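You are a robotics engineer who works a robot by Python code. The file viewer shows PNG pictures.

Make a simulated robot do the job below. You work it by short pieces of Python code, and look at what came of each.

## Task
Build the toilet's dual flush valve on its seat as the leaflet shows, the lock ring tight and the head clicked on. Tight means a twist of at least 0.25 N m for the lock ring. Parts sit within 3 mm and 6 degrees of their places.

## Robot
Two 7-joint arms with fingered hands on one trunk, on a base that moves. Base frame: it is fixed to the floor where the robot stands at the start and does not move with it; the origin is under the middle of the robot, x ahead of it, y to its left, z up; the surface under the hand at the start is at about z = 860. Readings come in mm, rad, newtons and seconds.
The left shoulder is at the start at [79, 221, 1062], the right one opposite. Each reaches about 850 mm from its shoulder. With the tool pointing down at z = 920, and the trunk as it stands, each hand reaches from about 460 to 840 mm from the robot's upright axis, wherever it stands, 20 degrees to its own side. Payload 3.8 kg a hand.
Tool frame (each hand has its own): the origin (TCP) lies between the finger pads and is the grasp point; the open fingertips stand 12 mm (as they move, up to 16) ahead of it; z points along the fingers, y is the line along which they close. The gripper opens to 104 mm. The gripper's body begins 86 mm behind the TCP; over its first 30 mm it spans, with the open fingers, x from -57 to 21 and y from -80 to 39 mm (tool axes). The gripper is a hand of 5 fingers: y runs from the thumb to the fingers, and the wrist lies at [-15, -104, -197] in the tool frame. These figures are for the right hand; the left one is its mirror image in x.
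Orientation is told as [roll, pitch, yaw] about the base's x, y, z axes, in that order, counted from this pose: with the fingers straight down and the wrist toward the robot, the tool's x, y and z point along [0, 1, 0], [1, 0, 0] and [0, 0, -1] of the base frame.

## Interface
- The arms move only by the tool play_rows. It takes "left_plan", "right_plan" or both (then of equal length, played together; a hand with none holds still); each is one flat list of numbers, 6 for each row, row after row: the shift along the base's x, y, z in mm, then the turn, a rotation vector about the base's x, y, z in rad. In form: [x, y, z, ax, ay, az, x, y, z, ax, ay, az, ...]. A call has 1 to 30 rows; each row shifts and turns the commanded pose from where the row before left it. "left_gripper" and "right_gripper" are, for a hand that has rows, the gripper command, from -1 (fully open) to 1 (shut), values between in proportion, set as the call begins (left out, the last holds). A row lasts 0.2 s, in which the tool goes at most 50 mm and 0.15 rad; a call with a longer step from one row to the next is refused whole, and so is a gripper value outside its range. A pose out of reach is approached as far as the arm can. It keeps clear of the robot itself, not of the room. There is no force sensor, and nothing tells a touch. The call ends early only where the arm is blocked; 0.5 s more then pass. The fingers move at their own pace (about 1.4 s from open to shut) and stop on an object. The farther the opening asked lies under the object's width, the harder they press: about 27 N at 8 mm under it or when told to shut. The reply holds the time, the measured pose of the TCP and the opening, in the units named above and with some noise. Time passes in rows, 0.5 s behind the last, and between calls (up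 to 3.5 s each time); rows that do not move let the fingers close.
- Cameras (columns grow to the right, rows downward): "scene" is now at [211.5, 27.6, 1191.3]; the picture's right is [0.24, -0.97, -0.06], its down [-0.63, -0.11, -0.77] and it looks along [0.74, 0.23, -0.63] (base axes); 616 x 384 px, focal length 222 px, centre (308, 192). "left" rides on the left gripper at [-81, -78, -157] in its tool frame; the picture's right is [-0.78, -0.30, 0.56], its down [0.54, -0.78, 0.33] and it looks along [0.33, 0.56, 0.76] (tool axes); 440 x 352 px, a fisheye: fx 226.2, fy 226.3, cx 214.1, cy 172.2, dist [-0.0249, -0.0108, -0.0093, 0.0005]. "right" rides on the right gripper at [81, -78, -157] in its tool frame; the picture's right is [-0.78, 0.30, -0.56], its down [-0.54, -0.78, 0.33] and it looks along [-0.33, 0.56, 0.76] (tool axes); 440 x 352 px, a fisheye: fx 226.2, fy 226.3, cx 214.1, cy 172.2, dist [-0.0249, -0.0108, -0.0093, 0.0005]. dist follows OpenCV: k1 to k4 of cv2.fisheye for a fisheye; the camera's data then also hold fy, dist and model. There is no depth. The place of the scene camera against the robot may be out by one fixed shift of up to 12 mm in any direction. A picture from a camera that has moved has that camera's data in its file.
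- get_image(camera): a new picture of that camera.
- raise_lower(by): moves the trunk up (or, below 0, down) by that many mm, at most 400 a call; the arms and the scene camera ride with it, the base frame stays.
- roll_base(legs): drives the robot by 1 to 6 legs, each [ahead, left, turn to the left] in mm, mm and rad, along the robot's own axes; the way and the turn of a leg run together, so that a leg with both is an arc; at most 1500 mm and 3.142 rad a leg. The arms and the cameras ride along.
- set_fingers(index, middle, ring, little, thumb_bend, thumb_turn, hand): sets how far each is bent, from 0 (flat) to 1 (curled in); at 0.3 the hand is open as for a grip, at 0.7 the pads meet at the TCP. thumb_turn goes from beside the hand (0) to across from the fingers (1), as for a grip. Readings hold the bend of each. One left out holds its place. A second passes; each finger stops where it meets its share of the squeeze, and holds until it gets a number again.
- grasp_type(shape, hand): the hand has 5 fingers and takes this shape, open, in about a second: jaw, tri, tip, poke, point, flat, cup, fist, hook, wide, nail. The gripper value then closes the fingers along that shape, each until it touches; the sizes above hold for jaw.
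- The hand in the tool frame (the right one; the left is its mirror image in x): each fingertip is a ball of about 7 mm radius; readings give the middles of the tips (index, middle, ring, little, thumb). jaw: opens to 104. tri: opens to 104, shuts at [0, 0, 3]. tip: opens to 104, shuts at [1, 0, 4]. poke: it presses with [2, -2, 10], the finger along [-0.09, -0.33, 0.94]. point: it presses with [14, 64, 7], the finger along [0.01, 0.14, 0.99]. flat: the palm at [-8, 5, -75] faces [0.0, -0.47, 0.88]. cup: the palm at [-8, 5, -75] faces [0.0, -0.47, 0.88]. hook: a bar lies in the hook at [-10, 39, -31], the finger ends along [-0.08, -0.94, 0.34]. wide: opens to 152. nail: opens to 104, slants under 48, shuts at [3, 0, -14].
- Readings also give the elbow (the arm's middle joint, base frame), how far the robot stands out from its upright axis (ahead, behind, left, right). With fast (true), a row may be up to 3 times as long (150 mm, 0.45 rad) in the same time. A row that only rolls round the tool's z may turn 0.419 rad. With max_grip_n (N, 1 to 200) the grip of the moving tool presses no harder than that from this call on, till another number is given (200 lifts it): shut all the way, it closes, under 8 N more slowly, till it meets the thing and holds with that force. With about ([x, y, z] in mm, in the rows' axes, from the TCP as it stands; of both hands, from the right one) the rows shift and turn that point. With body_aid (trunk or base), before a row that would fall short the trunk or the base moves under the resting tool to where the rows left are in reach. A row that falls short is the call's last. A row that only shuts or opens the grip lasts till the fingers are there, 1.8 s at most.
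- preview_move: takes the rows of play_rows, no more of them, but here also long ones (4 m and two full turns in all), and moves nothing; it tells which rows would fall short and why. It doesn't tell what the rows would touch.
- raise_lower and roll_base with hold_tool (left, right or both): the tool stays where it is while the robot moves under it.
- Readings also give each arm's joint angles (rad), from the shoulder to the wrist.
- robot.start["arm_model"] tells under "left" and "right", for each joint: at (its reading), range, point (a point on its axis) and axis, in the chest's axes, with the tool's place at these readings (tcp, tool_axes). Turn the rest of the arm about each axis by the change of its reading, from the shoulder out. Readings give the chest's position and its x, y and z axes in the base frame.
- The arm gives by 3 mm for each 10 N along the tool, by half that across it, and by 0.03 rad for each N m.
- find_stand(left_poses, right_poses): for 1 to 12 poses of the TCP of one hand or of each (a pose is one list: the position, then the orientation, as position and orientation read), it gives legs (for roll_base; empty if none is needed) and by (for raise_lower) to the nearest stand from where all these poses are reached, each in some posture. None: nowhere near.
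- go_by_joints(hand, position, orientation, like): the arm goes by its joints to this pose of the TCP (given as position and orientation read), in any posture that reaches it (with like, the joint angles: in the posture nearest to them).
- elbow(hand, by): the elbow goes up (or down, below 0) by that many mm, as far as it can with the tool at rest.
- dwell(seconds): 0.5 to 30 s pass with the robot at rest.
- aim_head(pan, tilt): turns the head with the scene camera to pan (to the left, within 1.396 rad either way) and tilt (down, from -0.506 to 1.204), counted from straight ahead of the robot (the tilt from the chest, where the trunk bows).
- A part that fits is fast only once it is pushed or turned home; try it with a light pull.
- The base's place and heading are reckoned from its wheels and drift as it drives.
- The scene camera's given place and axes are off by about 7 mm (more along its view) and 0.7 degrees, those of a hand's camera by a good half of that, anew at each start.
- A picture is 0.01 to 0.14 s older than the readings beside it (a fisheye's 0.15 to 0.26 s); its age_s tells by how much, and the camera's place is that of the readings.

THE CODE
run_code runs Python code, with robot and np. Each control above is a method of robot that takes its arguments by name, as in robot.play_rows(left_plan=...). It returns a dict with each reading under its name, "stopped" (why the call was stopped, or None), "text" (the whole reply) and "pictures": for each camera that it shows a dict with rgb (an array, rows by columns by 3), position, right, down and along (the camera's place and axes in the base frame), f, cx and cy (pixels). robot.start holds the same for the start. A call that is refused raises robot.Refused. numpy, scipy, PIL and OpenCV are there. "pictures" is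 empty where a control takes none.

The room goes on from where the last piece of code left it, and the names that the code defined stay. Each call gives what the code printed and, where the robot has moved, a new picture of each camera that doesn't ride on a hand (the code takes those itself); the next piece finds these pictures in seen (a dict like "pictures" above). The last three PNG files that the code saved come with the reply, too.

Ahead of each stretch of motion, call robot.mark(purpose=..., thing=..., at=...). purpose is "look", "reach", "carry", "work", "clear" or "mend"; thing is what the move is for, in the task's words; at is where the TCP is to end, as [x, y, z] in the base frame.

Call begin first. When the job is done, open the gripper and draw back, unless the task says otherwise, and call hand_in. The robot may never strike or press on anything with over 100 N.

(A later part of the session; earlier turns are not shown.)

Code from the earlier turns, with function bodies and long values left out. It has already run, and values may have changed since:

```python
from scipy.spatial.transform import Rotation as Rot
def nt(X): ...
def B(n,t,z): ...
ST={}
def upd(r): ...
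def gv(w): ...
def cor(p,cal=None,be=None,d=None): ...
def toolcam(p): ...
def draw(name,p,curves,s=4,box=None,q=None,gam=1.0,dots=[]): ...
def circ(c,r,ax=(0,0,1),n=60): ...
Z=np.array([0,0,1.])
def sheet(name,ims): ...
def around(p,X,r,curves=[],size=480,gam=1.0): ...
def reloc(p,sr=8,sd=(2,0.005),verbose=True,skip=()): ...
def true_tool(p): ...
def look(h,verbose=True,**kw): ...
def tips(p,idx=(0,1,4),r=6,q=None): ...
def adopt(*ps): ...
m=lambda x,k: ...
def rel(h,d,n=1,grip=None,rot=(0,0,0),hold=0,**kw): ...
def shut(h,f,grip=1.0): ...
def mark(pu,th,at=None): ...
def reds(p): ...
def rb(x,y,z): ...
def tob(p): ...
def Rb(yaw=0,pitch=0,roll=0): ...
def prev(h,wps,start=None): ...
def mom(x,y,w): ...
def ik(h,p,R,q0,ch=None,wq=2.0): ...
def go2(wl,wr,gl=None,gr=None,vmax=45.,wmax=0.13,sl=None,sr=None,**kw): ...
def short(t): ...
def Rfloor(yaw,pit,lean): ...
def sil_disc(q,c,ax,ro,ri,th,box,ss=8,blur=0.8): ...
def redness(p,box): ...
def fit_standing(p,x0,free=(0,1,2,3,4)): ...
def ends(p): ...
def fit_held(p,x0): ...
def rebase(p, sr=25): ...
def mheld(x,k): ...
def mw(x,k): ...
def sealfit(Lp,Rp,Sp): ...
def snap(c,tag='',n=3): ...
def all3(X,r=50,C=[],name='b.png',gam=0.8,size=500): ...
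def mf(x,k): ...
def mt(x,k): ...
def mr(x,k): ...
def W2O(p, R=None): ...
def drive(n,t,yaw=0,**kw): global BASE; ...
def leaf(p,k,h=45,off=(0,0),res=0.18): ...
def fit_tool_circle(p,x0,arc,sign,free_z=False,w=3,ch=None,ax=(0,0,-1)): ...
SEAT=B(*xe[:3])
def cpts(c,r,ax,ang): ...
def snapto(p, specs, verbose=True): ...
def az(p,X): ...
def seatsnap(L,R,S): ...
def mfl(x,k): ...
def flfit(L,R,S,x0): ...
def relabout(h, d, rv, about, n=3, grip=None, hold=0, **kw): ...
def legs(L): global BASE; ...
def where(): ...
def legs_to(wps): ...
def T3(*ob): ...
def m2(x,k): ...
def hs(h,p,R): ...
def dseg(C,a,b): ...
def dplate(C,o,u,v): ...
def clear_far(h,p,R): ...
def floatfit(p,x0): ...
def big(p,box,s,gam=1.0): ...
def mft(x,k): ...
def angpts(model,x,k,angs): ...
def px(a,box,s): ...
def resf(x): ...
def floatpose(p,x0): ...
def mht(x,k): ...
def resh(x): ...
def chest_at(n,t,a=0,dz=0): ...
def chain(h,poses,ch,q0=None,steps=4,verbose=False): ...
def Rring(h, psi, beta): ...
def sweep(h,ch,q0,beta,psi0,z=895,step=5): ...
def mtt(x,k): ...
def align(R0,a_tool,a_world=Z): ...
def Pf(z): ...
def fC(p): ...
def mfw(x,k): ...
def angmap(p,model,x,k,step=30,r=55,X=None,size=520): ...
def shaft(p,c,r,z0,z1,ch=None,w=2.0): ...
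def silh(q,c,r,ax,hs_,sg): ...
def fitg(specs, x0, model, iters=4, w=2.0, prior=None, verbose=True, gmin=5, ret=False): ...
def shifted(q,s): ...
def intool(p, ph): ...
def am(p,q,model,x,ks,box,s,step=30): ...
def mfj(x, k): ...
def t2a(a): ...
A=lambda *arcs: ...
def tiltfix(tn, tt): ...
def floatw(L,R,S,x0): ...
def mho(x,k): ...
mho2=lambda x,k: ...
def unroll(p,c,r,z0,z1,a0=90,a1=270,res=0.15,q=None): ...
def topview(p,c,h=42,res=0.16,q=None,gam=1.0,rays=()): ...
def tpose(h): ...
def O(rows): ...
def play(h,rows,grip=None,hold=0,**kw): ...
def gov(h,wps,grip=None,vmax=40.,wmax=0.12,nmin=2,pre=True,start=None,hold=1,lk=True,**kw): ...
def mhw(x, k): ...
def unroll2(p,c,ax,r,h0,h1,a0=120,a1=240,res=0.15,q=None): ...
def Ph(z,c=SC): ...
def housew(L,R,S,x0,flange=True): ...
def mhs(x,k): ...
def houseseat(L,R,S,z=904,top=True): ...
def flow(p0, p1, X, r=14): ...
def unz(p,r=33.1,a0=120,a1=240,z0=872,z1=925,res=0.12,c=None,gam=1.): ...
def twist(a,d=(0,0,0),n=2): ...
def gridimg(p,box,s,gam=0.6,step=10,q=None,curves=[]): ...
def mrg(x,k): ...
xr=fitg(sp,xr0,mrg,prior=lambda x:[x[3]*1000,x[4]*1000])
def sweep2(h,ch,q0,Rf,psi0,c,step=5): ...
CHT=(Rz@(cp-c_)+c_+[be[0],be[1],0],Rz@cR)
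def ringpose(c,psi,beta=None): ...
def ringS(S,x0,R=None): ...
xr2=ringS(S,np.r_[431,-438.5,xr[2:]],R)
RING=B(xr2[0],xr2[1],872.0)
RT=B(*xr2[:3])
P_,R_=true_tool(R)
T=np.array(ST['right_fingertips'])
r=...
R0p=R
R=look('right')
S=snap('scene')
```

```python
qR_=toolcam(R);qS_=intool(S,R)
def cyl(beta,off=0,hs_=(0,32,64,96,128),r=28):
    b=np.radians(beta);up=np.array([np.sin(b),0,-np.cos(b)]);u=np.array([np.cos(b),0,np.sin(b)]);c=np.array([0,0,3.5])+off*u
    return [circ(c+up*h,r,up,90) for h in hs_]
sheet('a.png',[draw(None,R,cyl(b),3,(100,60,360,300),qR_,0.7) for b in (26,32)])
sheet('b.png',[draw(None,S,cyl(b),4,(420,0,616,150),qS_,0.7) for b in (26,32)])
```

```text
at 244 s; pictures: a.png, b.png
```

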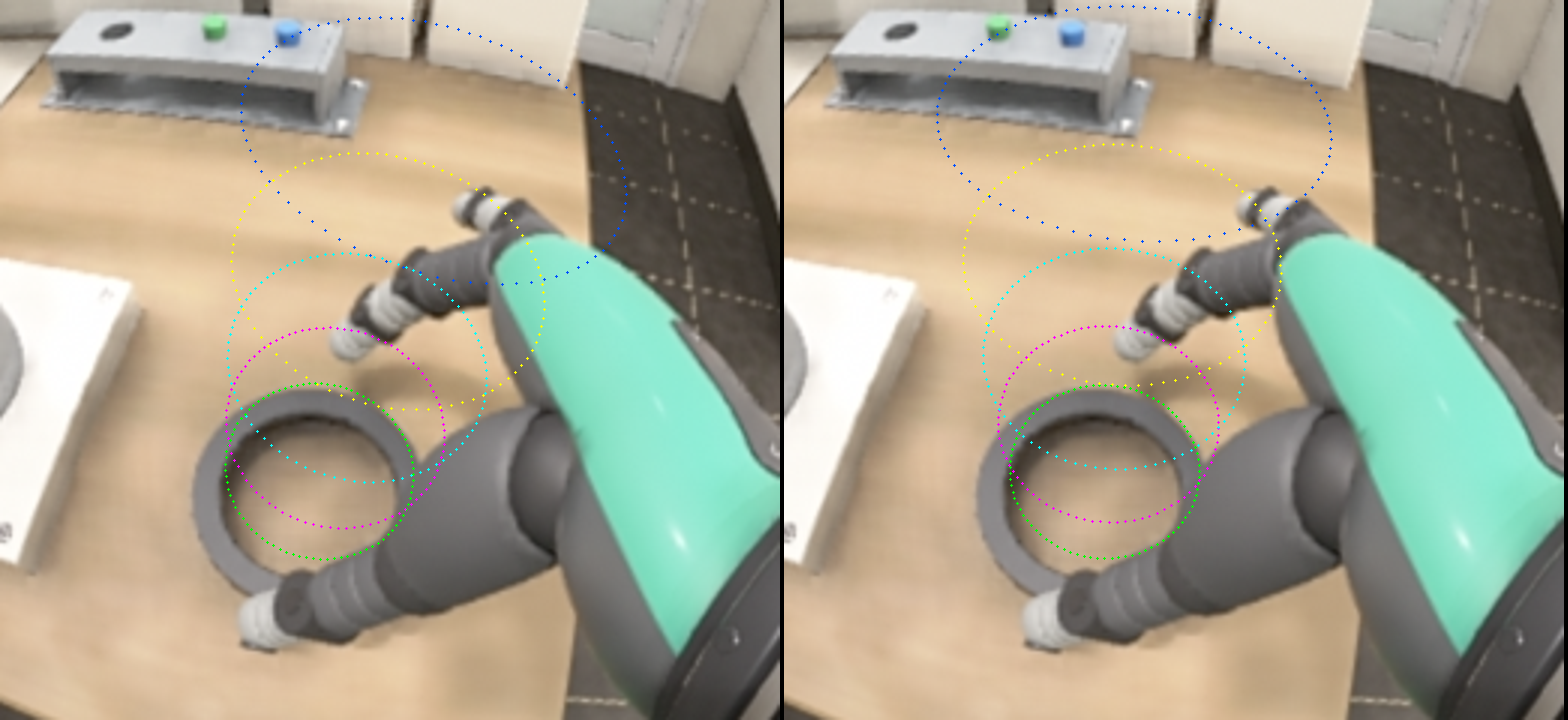

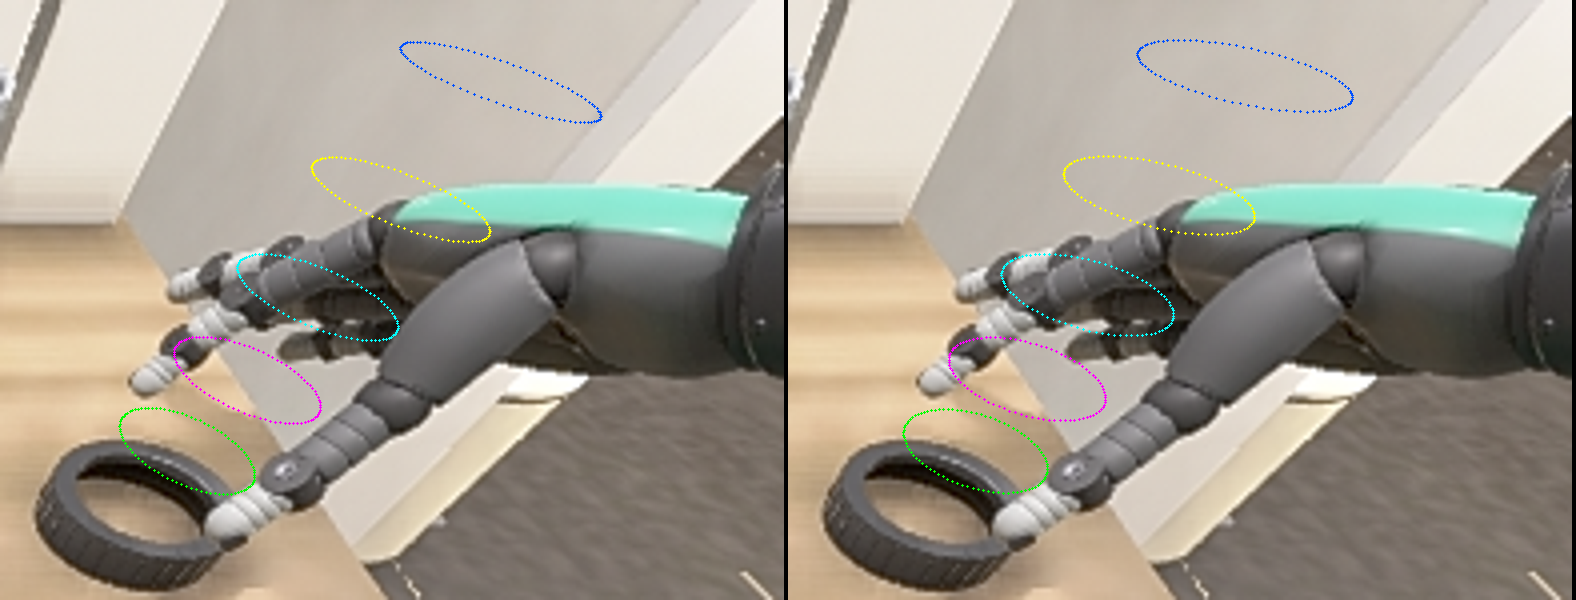

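```python
xr3=ringS(S,np.r_[431,-436,xr[2:]],R);RT=B(*xr3[:3])
mark('reach','lock ring',B(xr3[0],xr3[1],874))
upd(robot.grasp_type(shape='tri',hand='right'));print(ST['right_fingertips'],ST['right_bend'])
pm=np.array([0.2,0,4.0])
def ringpose(c,psi,beta,off=1.0):
    R_=Rring('right',psi,beta);u=B(np.cos(np.radians(psi)),np.sin(np.radians(psi)),0);return np.array(c)-off*u-R_@pm,R_
RING=B(xr3[0],xr3[1],872.0)
R=gov('right',[ringpose(RING+[0,0,14],88,27),ringpose(RING+[0,0,2],88,27)],vmax=10,wmax=0.06,hold=2,grip=gv(96),max_grip_n=15)
def snapring(R): snapto(R,[(RT,38.6,dict(sign=1,ch=(1,0,0),arc=(310,335))),(RT,38.6,dict(sign=1,ch=(1,0,0),arc=(25,150))),(RT,29.55,dict(sign=1,arc=(320,520)))])
snapring(R);S=snap('scene');reloc(S)
P_,R_=true_tool(R);T=np.array(ST['right_fingertips']);print(T,[nt(P_+R_@t-RT).round(1) for t in T])
sheet('a.png',[around(p,RING+[0,0,10],90,[circ(*mrg(xr3,'to'))]+tips(R,(0,1,4),7,cor(p)),750,0.7) for p in (R,S)])
```

```text
fit [ 431.   -436.38  878.99    0.     -0.     38.6    29.58   19.28] s:to(26,+0.00,0.13) s:bo(19,+0.13,0.13) s:to(14,+0.13,0.13) s:ti(18,+0.00,0.13) r:to(27,-0.25,0.25) r:ti(38,-0.00,0.19)
[[9.3, 55.9, 4.2], [-8.9, 62.5, 4.2], [-24.5, -6.3, -49.9], [-36.9, -7.9, -56.7], [-0.2, -59.0, 2.1]] [0.31, 0.28, 0.92, 0.93, 0.35, 1.0]
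right open 95.3 q [0.614, 1.621, -0.387, 2.142, -1.614, 0.742, -2.354] t 247.4
reloc 226 right 2 / 5 med 0.8 d ntz [-0.23  0.9  -0.16] mrad [ 2.65 -2.22  6.19]
  true right [ 431.82 -438.86  875.37] rpy [26.89 -0.13 -1.58]
  err ntz [ 0.93  0.5  -2.1 ] deg [-0.12 -0.12  0.42]
 snap right [-0.17 -0.52 -0.11] 69 0.2
reloc 227 scene 16 / 16 med 0.07 d ntz [ 0.15  1.21 -0.77] mrad [-0.3  -1.48 -0.4 ]
[[  7.5  50.6   5.3]
 [ -9.3  55.3   4.3]
 [-25.2  -8.7 -55. ]
 [-35.8  -8.1 -61.6]
 [  0.2 -56.5   1.9]] [array([51.5,  4.7, -4.9]), array([ 55.8, -10.9, -11.6]), array([ -9.4, -50.1,  33.9]), array([ -9.2, -62.6,  35. ]), array([-55.8,  -0.4,  -5.5])]
at 247 s; pictures: scene, a.png
```

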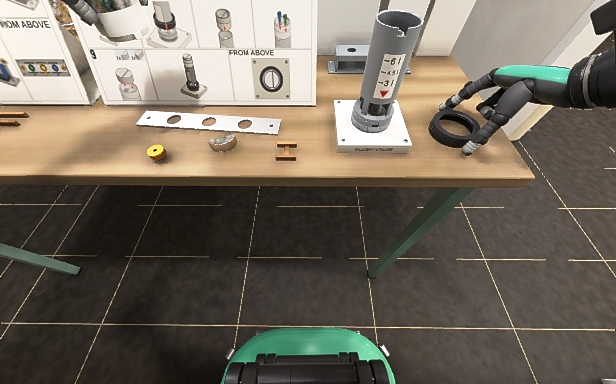

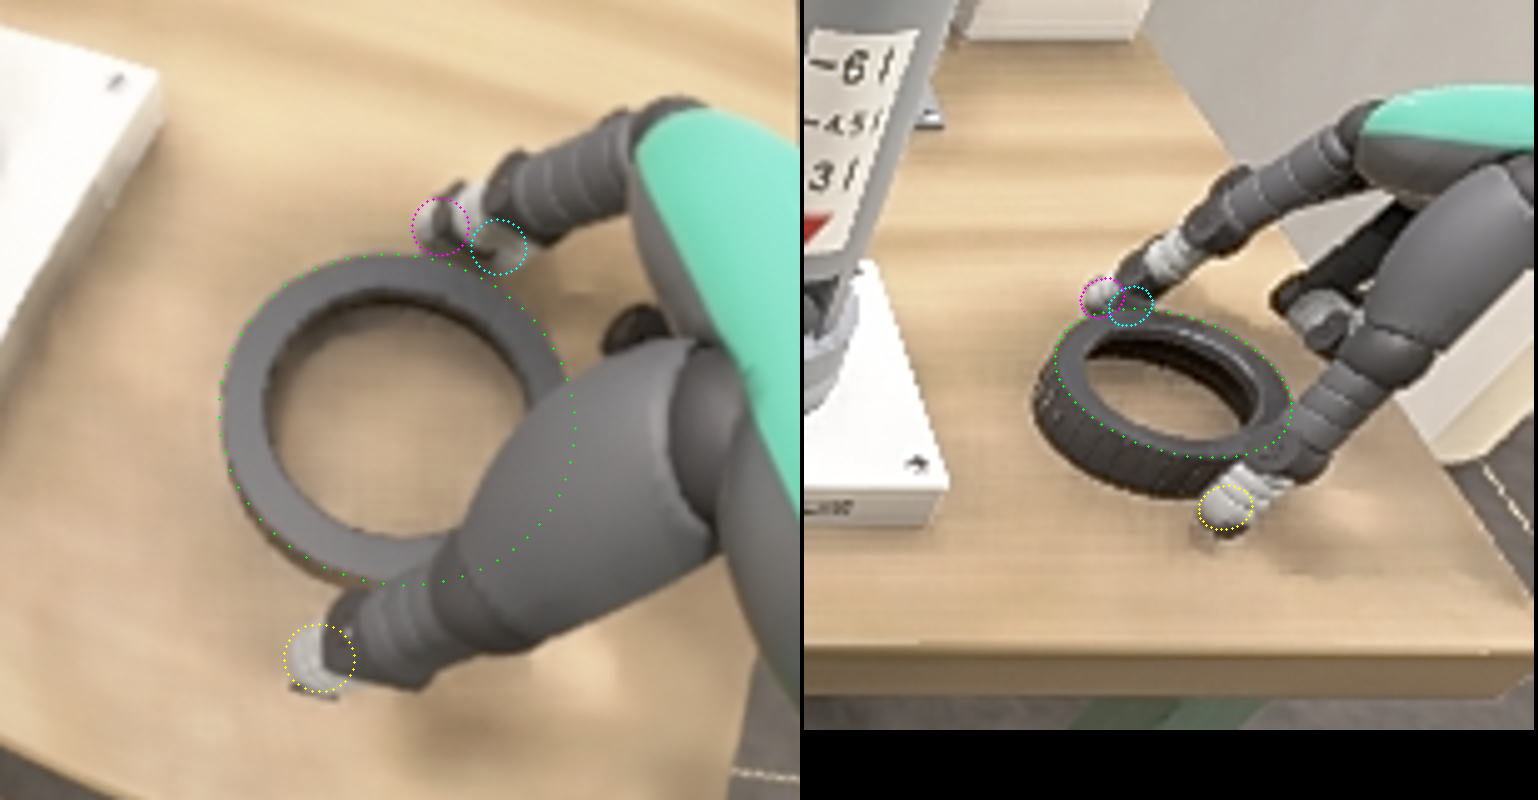

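```python
shut('right',15)
R0p=look('right');S0p=snap('scene');reloc(S0p)
mark('carry','lock ring',B(440,-288,903))
play('right',[np.r_[0,0,z,0,0,0] for z in (4,8,10,8)],hold=2)
print(ST['right_fingertips'],ST['right_bend'],ST['right_opening'])
R=look('right');S=snap('scene');reloc(S)
sheet('a.png',[around(p,RING+[0,0,25],90,[circ(*mrg(xr3,'to')),circ(RT+[0,0,30],38.6)],750,0.7) for p in (S0p,S)])
sheet('b.png',[big(R0p,(140,140,280,290),5),big(R,(140,140,280,290),5)])
```

```text
open 69.1 [[9.3, 44.4, 3.7], [-8.7, 43.9, 4.2], [-25.1, -7.3, -57.1], [-36.0, -7.2, -62.7], [-0.1, -41.1, 3.3]] [0.41, 0.42, 0.96, 0.97, 0.45, 0.99]
reloc 228 right 4 / 5 med 0.42 d ntz [-0.15  2.08 -0.59] mrad [ 1.6  -3.32  4.74]
  true right [ 432.15 -438.13  875.18] rpy [26.79 -0.22 -1.67]
reloc 229 scene 16 / 16 med 0.07 d ntz [ 0.12  1.26 -0.84] mrad [-0.41 -1.72 -0.53]
[[9.7, 44.7, 4.6], [-8.7, 43.9, 4.2], [-24.7, -6.4, -64.5], [-37.7, -6.5, -70.2], [-0.1, -41.1, 3.3]] [0.41, 0.42, 1.0, 1.0, 0.46, 0.99] 68.8
reloc 230 right 3 / 6 med 0.43 d ntz [ 0.53  0.98 -0.68] mrad [-0.28 -0.95  1.27]
  true right [ 430.58 -438.08  906.6 ] rpy [26.64 -0.09 -1.9 ]
reloc 231 scene 16 / 16 med 0.08 d ntz [ 0.17  1.3  -0.92] mrad [-0.43 -1.76 -0.62]
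at 250 s; pictures: scene, a.png, b.png
```

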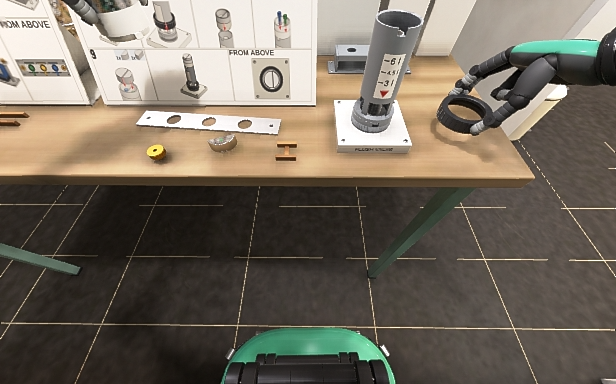

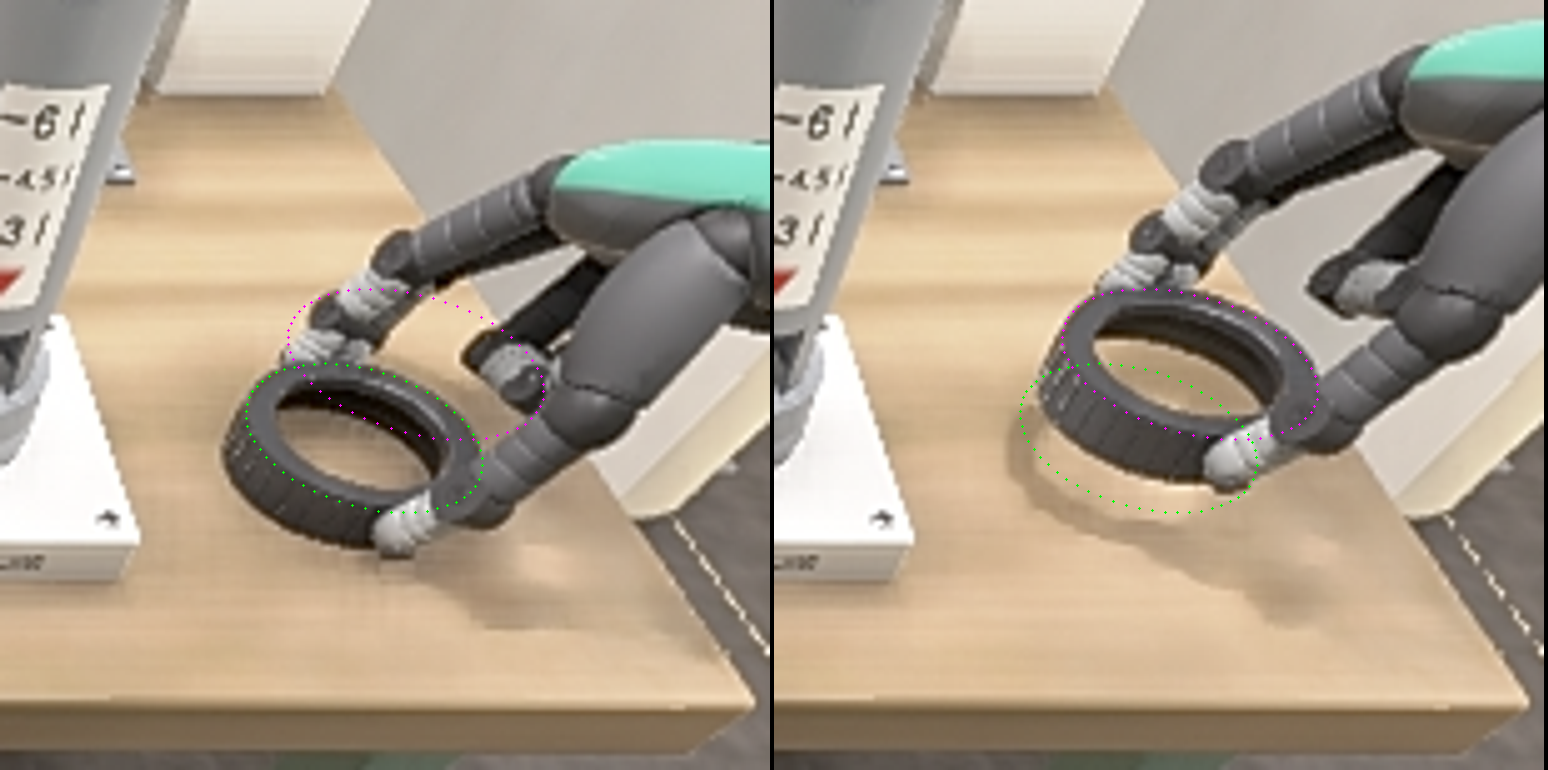

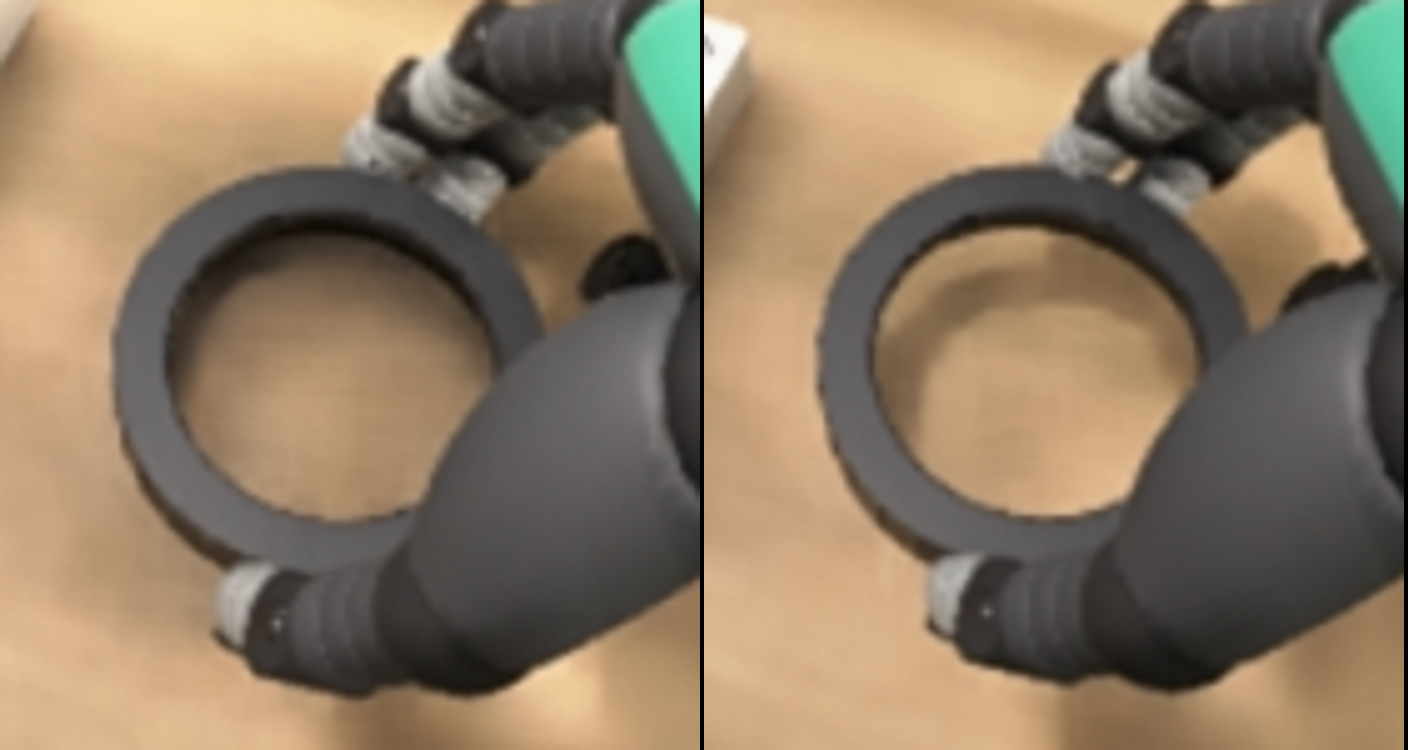

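```python
def ringtool(p,x0):
    q=toolcam(p)
    def m(x,k):
        ax=np.array([np.sin(x[3]),x[4],-np.cos(x[3])]);ax/=np.linalg.norm(ax);return np.array(x[:3]),{'to':38.6,'ti':29.6}[k],ax
    return q,m
P_,R_=true_tool(R);RTl=RT+[0,0,30.5]
sp=[(S,'to',dict(arc=[(250,320),(30,70)],sign=1,ch=(1,0,0),w=3)),(S,'bo',dict(arc=(70,160),sign=1,w=3)),(S,'to',dict(arc=(90,160),sign=-1)),(S,'ti',dict(arc=(100,190),sign=-1,ch=(1,0,0),w=3)),(R,'to',dict(arc=[(25,130)],sign=1,ch=(1,0,0),w=3)),(R,'ti',dict(arc=(90,200),sign=-1,ch=(1,0,0),w=3))]
snapR=None
xg=fitg(sp,np.r_[nt(RTl),0,0,xr[5:]],mrg,prior=lambda x:[(x[5]-38.6)*10,(x[6]-29.6)*10,(x[7]-19.3)*10]);print(np.degrees(xg[3:5]))
c,_,ax=mrg(xg,'to');cRg=R_.T@(c-P_);axRg=R_.T@ax;print(cRg,axRg)
HTOP=B(440.3,-287.8,1029.3)
def Rg(psi,extra=0):
    R1=align(Rring('right',psi,27),axRg);return Rot.from_rotvec(R1[:,1]*np.radians(extra)*(1 if (Rot.from_rotvec(R1[:,1]*0.1).apply(R1[:,2]))[2]>R1[2,2] else -1)).as_matrix()@R1
def Pg(z,R1,c=HTOP): return (np.r_[c[:2],z]-R1@cRg,R1)   # z: the ring's top
o=chain('right',[Pg(1000,Rg(92),RT),Pg(1075,Rg(100),B(438,-390,0)),Pg(1060,Rg(118)),Pg(912,Rg(118,4))]+[Pg(912,Rg(a,4)) for a in (90,60,30,0,-30,-50)],CHT,verbose=True)
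```

```text
fit [ 432.35 -436.03  910.01   -0.01    0.     38.66   28.87   19.29] s:to(22,+0.13,0.36) s:bo(17,+0.00,0.13) s:to(12,+0.14,0.19) s:ti(18,-0.25,0.25) r:to(21,-0.14,0.25) r:ti(22,+0.15,0.19)
[-0.77  0.28]
[ 3.4  1.7 -2.1] [ 0.45 -0.01 -0.89]
[ 429. -439.  997.] (np.float64(0.0), np.float64(0.49), 4) [ 0.97  1.37 -0.27  2.03 -1.52  1.27 -2.43] elb [  70. -681. 1019.]
[ 437. -392. 1072.] (np.float64(0.0), np.float64(0.42), 6) [ 1.4   1.04 -0.43  1.87 -1.57  1.59 -2.44] elb [ 160. -641. 1010.]
[ 440. -290. 1057.] (np.float64(0.0), np.float64(0.42), 6) [ 1.48  0.77 -0.57  1.79 -1.57  1.59 -2.57] elb [ 219. -587.  999.]
[ 440. -290.  908.] (np.float64(0.0), np.float64(0.3), 7) [ 1.06  0.9  -0.56  1.92 -1.63  1.27 -2.7 ] elb [ 160. -615.  934.]
[ 439. -290.  908.] (np.float64(0.0), np.float64(0.32), 4) [ 0.98  0.99 -0.56  2.2  -2.05  1.25 -2.02] elb [ 138. -630.  937.]
[ 438. -289.  908.] (np.float64(0.0), np.float64(0.17), 4) [ 1.05  0.84 -0.69  2.34 -2.51  1.64 -1.42] elb [ 167. -601.  920.]
[ 438. -287.  908.] (np.float64(0.1), np.float64(0.0), 6) [ 1.51  0.73 -1.2   2.26 -2.5   2.01 -0.73] elb [ 230. -569.  988.]
[ 438. -286.  908.] (np.float64(0.0), np.float64(0.0), 6) [ 2.12  0.48 -1.79  1.99 -1.9   2.01  0.02] elb [ 265. -503. 1123.]
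[ 440. -285.  908.] (np.float64(0.0), np.float64(0.0), 6) [ 2.26  0.23 -1.99  1.63 -1.46  2.01  0.38] elb [ 270. -432. 1161.]
[ 440. -285.  908.] (np.float64(0.0), np.float64(0.0), 6) [ 2.29  0.09 -2.13  1.37 -1.18  2.01  0.54] elb [ 270. -393. 1167.]
at 250 s; pictures: none, as the robot has not moved
```

```python
upd(robot.aim_head(pan=-0.25,tilt=0.45))
R=gov('right',[Pg(985,Rg(92),B(433,-425,0)),Pg(1066,Rg(104),B(438,-365,0)),Pg(1066,Rg(114),B(440,-300,0)),Pg(1057,Rg(116))],vmax=35,hold=2)
L=look('left');S=snap('scene');reloc(S);print(ST['right_fingertips'],ST['right_opening'])
P_,R_=true_tool(R);xg0=np.r_[nt(P_+R_@cRg),nt(R_@axRg)[:2],xr[5:]]
sheet('a.png',[around(p,HTOP+[0,0,15],65,[circ(*mrg(xg0,'to')),circ(*mrg(xg0,'ti')),circ(HTOP,28)],560,0.7) for p in (L,R,S)])
```

```text
right open 67.3 q [1.461, 0.78, -0.546, 1.822, -1.604, 1.592, -2.525] t 253.8
reloc 232 right 17 / 18 med 0.09 d ntz [-0.43 -0.68 -0.07] mrad [-0.48  3.02 -0.97]
  true right [ 440.04 -292.42 1053.62] rpy [26.84  0.73 25.58]
  err ntz [ 0.4  -1.98  0.01] deg [-0.07  0.01 -0.42]
reloc 233 left 19 / 19 med 0.09 d ntz [-1.26  0.99 -0.83] mrad [-1.02  0.52  0.38]
  true left [ 432.96   41.95 1047.92] rpy [ -0.13   0.41 -24.19]
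reloc 234 scene 21 / 21 med 0.06 d ntz [-0.59  1.13 -0.33] mrad [ 0.25 -0.52 -0.51]
[[9.7, 44.7, 4.6], [-7.9, 42.6, 4.3], [-24.6, -3.3, -66.1], [-36.6, -4.7, -70.5], [-0.5, -41.2, 3.6]] 67.3
at 254 s; pictures: scene, a.png
```

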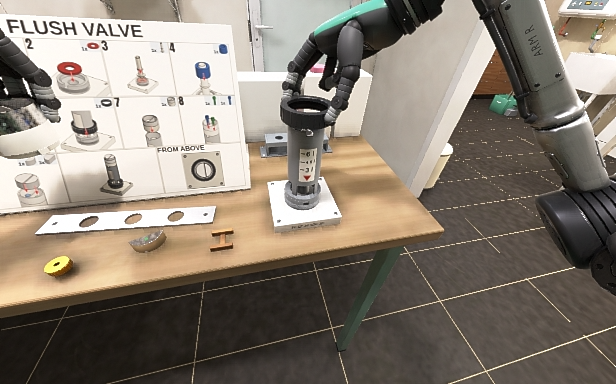

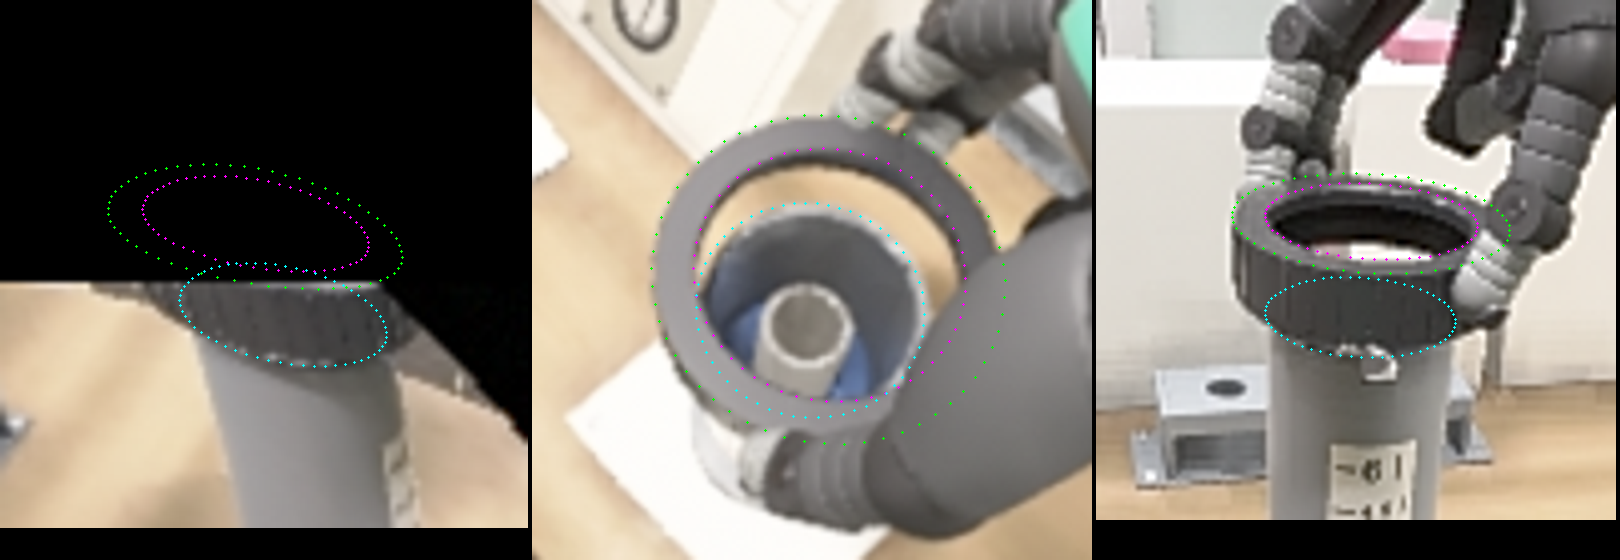

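```python
def mrh(x,k):
    if k in('hi','ho','hw'): return B(x[8],x[9],x[10]),{'hi':25.1,'ho':28,'hw':28}[k],Z
    return mrg(x,k)
sheet('a.png',[angmap(p,mrh,np.r_[xg0,nt(HTOP)],['to','bo','ho'],X=HTOP+[0,0,15],r=55,size=750) for p in (R,S)])
```

```text
at 254 s; pictures: a.png
```

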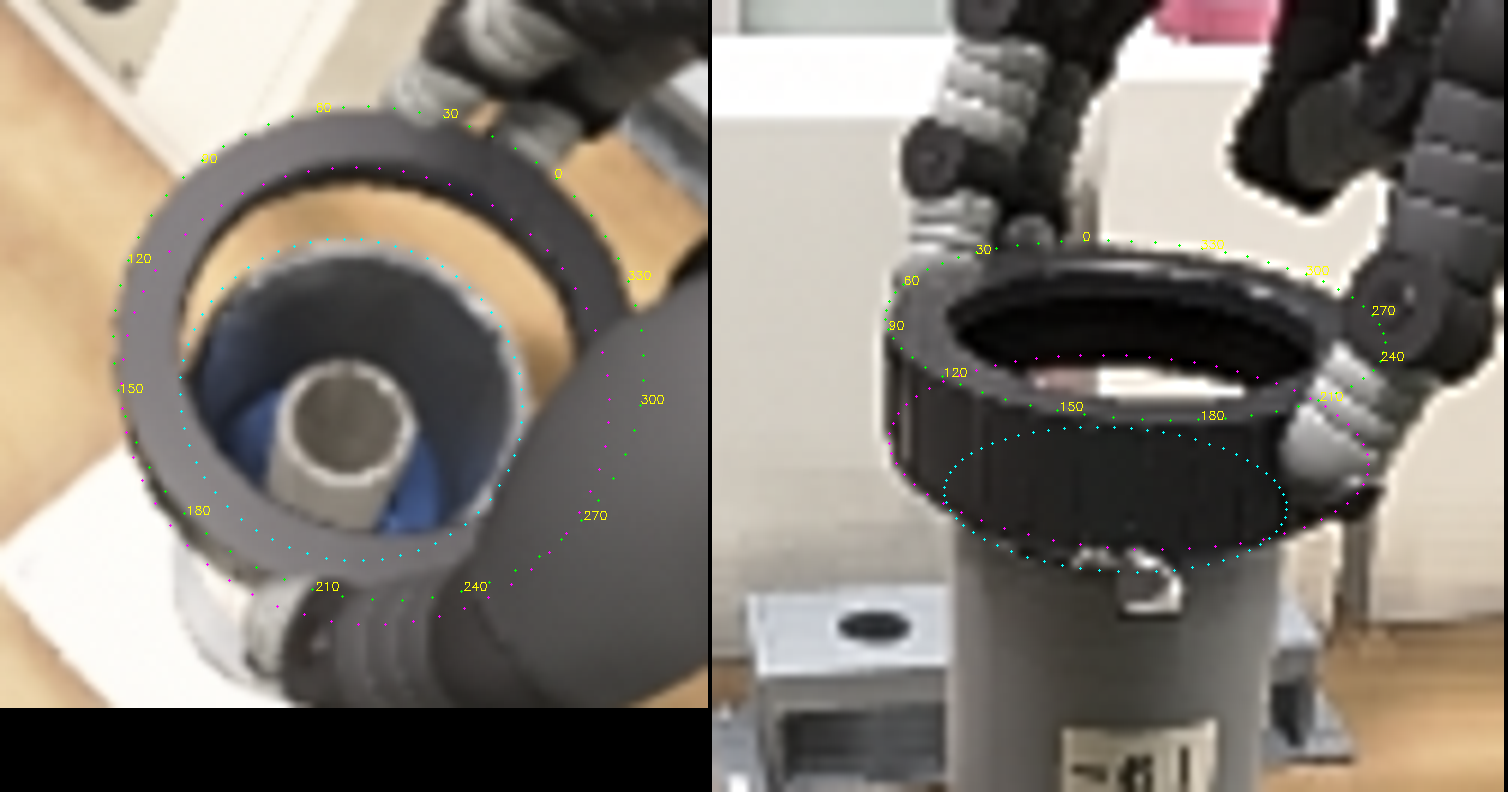

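```python
RD=(1,0,0)
sp=[(R,'to',dict(arc=[(45,165),(330,360)],sign=1,ch=RD,w=3)),(R,'ti',dict(arc=(145,215),sign=-1,ch=RD,w=2)),(R,'ti',dict(arc=(60,110),sign=1,ch=RD,w=2)),
    (S,'to',dict(arc=[(295,365)],sign=1,ch=RD,w=3)),(S,'bo',dict(arc=[(85,150),(195,225)],sign=1,w=3)),(S,'to',dict(arc=(95,200),sign=-1,w=2)),(S,'bo',dict(side=(-1,1,17),sign=1)),
    (R,'hi',dict(arc=(290,450),sign=1)),(S,'hw',dict(side=(-1,-50,-5),sign=1,ch=RD)),(S,'hw',dict(side=(1,-50,-8),sign=1,ch=RD))]
xq=fitg(sp,np.r_[xg0,nt(HTOP)],mrh,prior=lambda x:[(x[5]-38.6)*10,(x[6]-29.5)*5,(x[7]-19.3)*10,(x[10]-1029.3)*3])
print('lip offset',xq[:2]-xq[8:10],'tilt',np.degrees(xq[3:5]),'pred',xg0[:5])
sheet('a.png',[angmap(p,mrh,xq,['to','bo','ti','hi'],step=360,X=HTOP+[0,0,15],r=55,size=750) for p in (R,S)])
```

```text
fit [ 440.85 -289.62 1056.09    0.01   -0.     38.57   29.47   19.36  440.67 -289.09 1029.61] r:to(30,+0.12,0.13) r:ti(5,+1.21,1.21) r:ti(10,-0.26,0.26) s:to(14,-0.02,0.11) s:bo(18,-0.08,0.25) s:to(21,+0.10,0.13) s:bo|(8,-0.25,0.25) r:hi(32,-0.10,0.22) s:hw|(23,+0.37,0.37) s:hw|(12,+0.43,0.62)
lip offset [ 0.18 -0.53] tilt [ 0.43 -0.26] pred [ 440.72 -289.78 1057.      0.      0.  ]
at 254 s; pictures: a.png
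```

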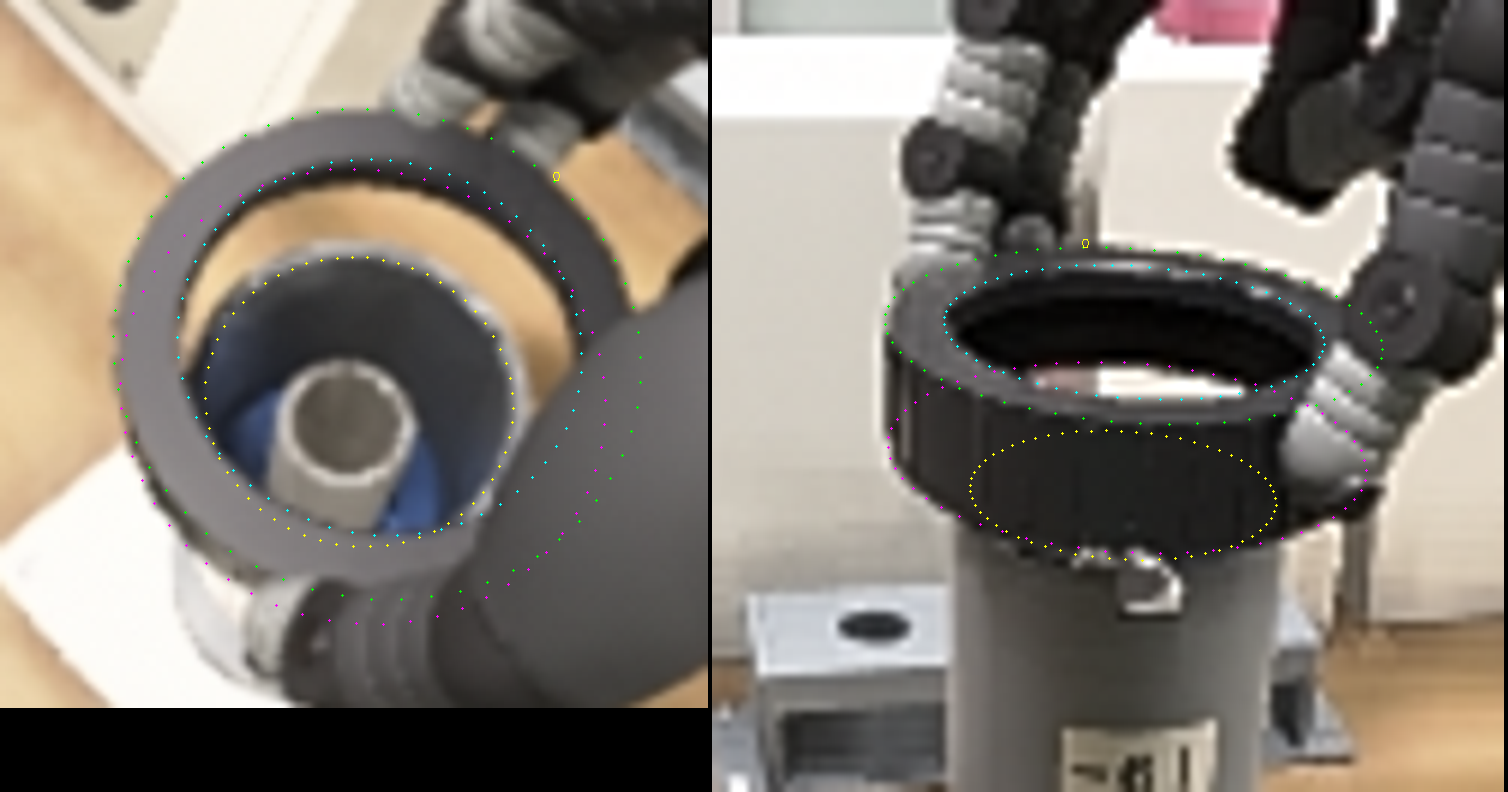

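```python
rows=[np.r_[B(-0.2,0.6,-7),0,0,0]]+[np.r_[0,0,-z,0,0,0] for z in (10,7,6,7,8)]
play('right',rows,hold=2)
R=look('right');L=look('left');S=snap('scene');reloc(S);print(ST['right_fingertips'],ST['right_opening'])
P_,R_=true_tool(R);xg0=np.r_[nt(P_+R_@cRg),nt(R_@axRg)[:2],xr[5:]];print(xg0[:5])
sheet('a.png',[around(p,HTOP+[0,0,-10],85,[circ(*mrg(xg0,'to')),circ(HTOP,28)],560,0.7) for p in (L,R,S)])
```

```text
reloc 235 right 17 / 18 med 0.09 d ntz [-0.25 -0.8   0.35] mrad [-0.12  3.23 -2.46]
  true right [ 437.63 -290.92 1009.34] rpy [26.86  0.65 25.46]
reloc 236 left 19 / 19 med 0.09 d ntz [-1.21  1.03 -0.88] mrad [-1.14  0.86  0.52]
  true left [ 433.03   41.98 1047.83] rpy [ -0.15   0.43 -24.18]
reloc 237 scene 21 / 21 med 0.08 d ntz [-0.5   0.99 -0.22] mrad [ 0.37 -0.13 -0.22]
[[9.7, 44.7, 4.6], [-7.9, 42.6, 4.3], [-24.6, -3.3, -66.1], [-36.6, -4.7, -70.5], [-0.5, -41.2, 3.6]] 67.4
[ 438.31 -288.28 1012.73   -0.      0.  ]
at 256 s; pictures: scene, a.png
```

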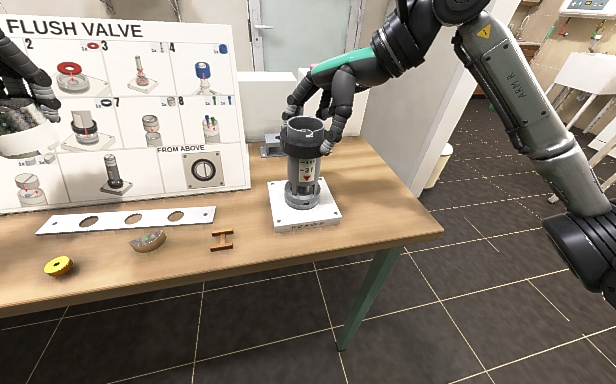

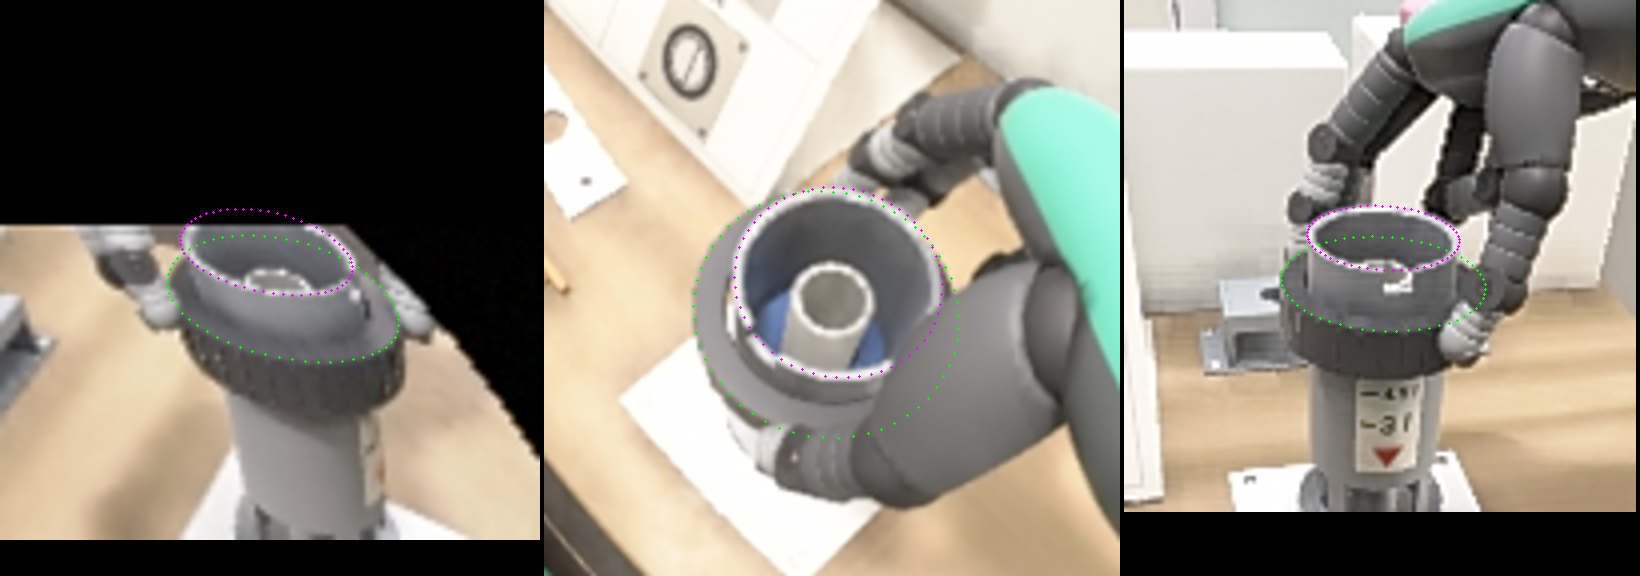

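```python
R=gov('right',[Pg(990,Rg(116,2),HTOP+B(0.3,0,0)),Pg(965,Rg(116,4),HTOP+B(0.5,0,0))],vmax=14,hold=2)
L=look('left');S=snap('scene');reloc(S);print(ST['right_fingertips'],ST['right_opening'])
P_,R_=true_tool(R);xg0=np.r_[nt(P_+R_@cRg),nt(R_@axRg)[:2],xr[5:]];print(xg0[:5])
sheet('a.png',[around(p,HTOP+[0,0,-25],95,[circ(*mrg(xg0,'to')),circ(HTOP,28),circ(HTOP+[0,0,22],28)],560,0.7) for p in (L,R,S)])
```

```text
right open 66.9 q [1.175, 0.873, -0.529, 1.909, -1.611, 1.381, -2.611] t 257.1
reloc 238 right 18 / 18 med 0.19 d ntz [ 1.6  -0.22 -0.15] mrad [0.96 3.9  3.47]
  true right [ 442.87 -291.39  960.92] rpy [31.21  0.9  26.52]
  err ntz [ 2.83 -1.17 -0.56] deg [0.19 0.33 0.52]
reloc 239 left 19 / 19 med 0.1 d ntz [-1.15  1.19 -0.72] mrad [-1.25  1.12  0.44]
  true left [ 432.97   42.13 1047.97] rpy [ -0.16   0.44 -24.18]
reloc 240 scene 21 / 21 med 0.07 d ntz [-0.52  1.17 -0.42] mrad [ 0.41 -0.56 -0.32]
[[7.8, 43.5, 3.7], [-8.4, 42.9, 4.4], [-24.6, -3.3, -66.1], [-36.6, -4.7, -70.5], [-1.7, -41.5, 2.5]] 66.9
[ 443.63 -288.97  964.45    0.04   -0.07]
at 257 s; pictures: scene, a.png
```

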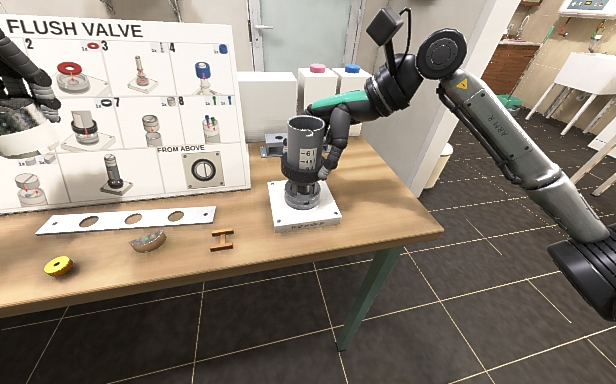

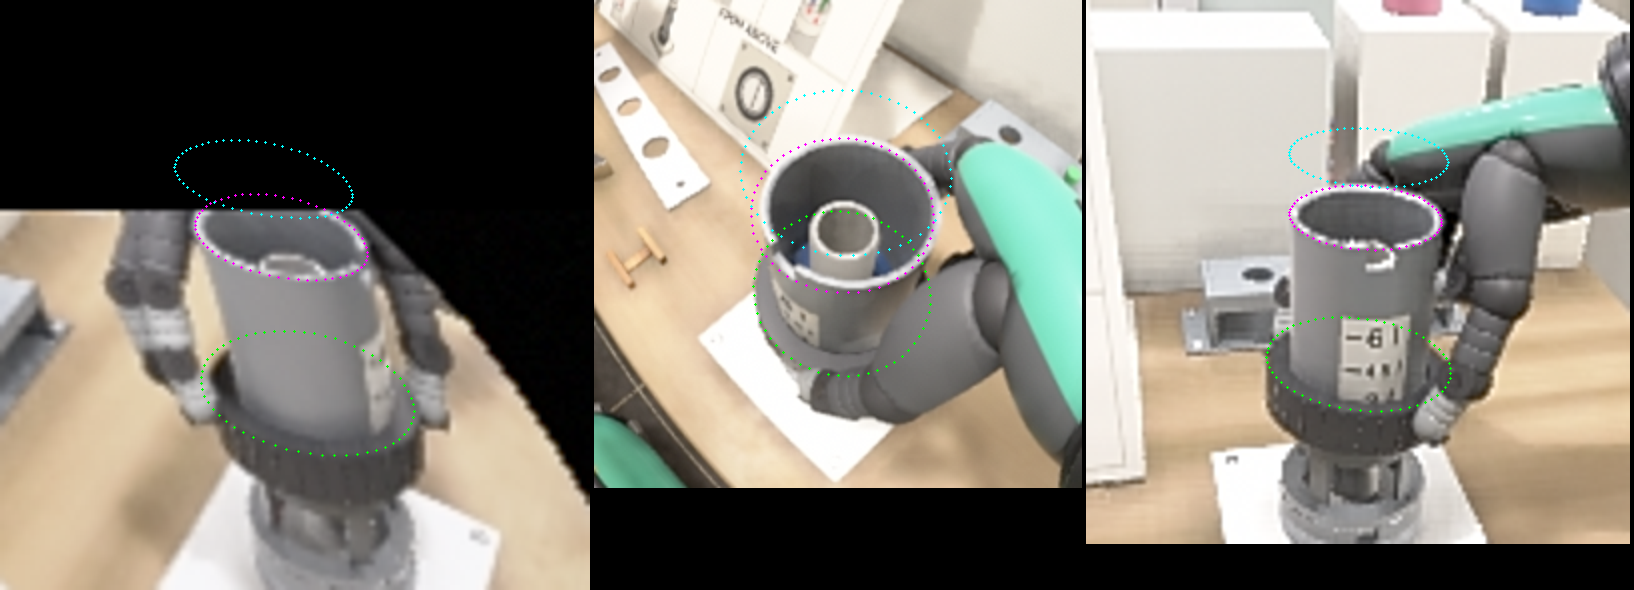

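```python
R=gov('right',[Pg(952,Rg(116,3.5),HTOP+B(0.6,0,0)),Pg(931,Rg(116,3),HTOP+B(0.6,0,0))],vmax=10,hold=2)
L=look('left');S=snap('scene');reloc(S);print(ST['right_fingertips'],ST['right_opening'])
P_,R_=true_tool(R);xg0=np.r_[nt(P_+R_@cRg),nt(R_@axRg)[:2],xr[5:]];print(xg0[:5])
sheet('a.png',[around(p,HTOP+[0,0,-55],105,[circ(*mrg(xg0,'to')),circ(HTOP,28)],560,0.7) for p in (L,R,S)])
sheet('b.png',[angmap(p,mrg,xg0,['bo','to'],X=SEAT+[0,0,15],r=55,size=750) for p in (L,S)])
```

```text
right open 67.2 q [1.093, 0.906, -0.543, 1.96, -1.662, 1.311, -2.623] t 258.8
reloc 241 right 17 / 18 med 0.17 d ntz [ 1.05 -0.7   0.02] mrad [2.02 3.94 2.6 ]
  true right [ 439.51 -290.6   926.69] rpy [29.69  0.63 25.91]
  err ntz [-0.65 -0.32 -0.82] deg [-0.15 -0.14 -0.08]
reloc 242 left 19 / 19 med 0.09 d ntz [-1.21  1.15 -0.82] mrad [-1.16  0.67  0.44]
  true left [ 433.12   41.97 1047.8 ] rpy [ -0.14   0.43 -24.18]
reloc 243 scene 21 / 21 med 0.08 d ntz [-0.46  1.19 -0.17] mrad [ 0.25 -0.01 -0.35]
[[9.2, 43.6, 4.3], [-8.4, 42.9, 4.4], [-24.6, -3.3, -66.1], [-36.6, -4.7, -70.5], [0.6, -41.4, 3.6]] 67.2
[ 440.24 -288.11  930.17    0.02   -0.04]
at 259 s; pictures: scene, a.png, b.png
```

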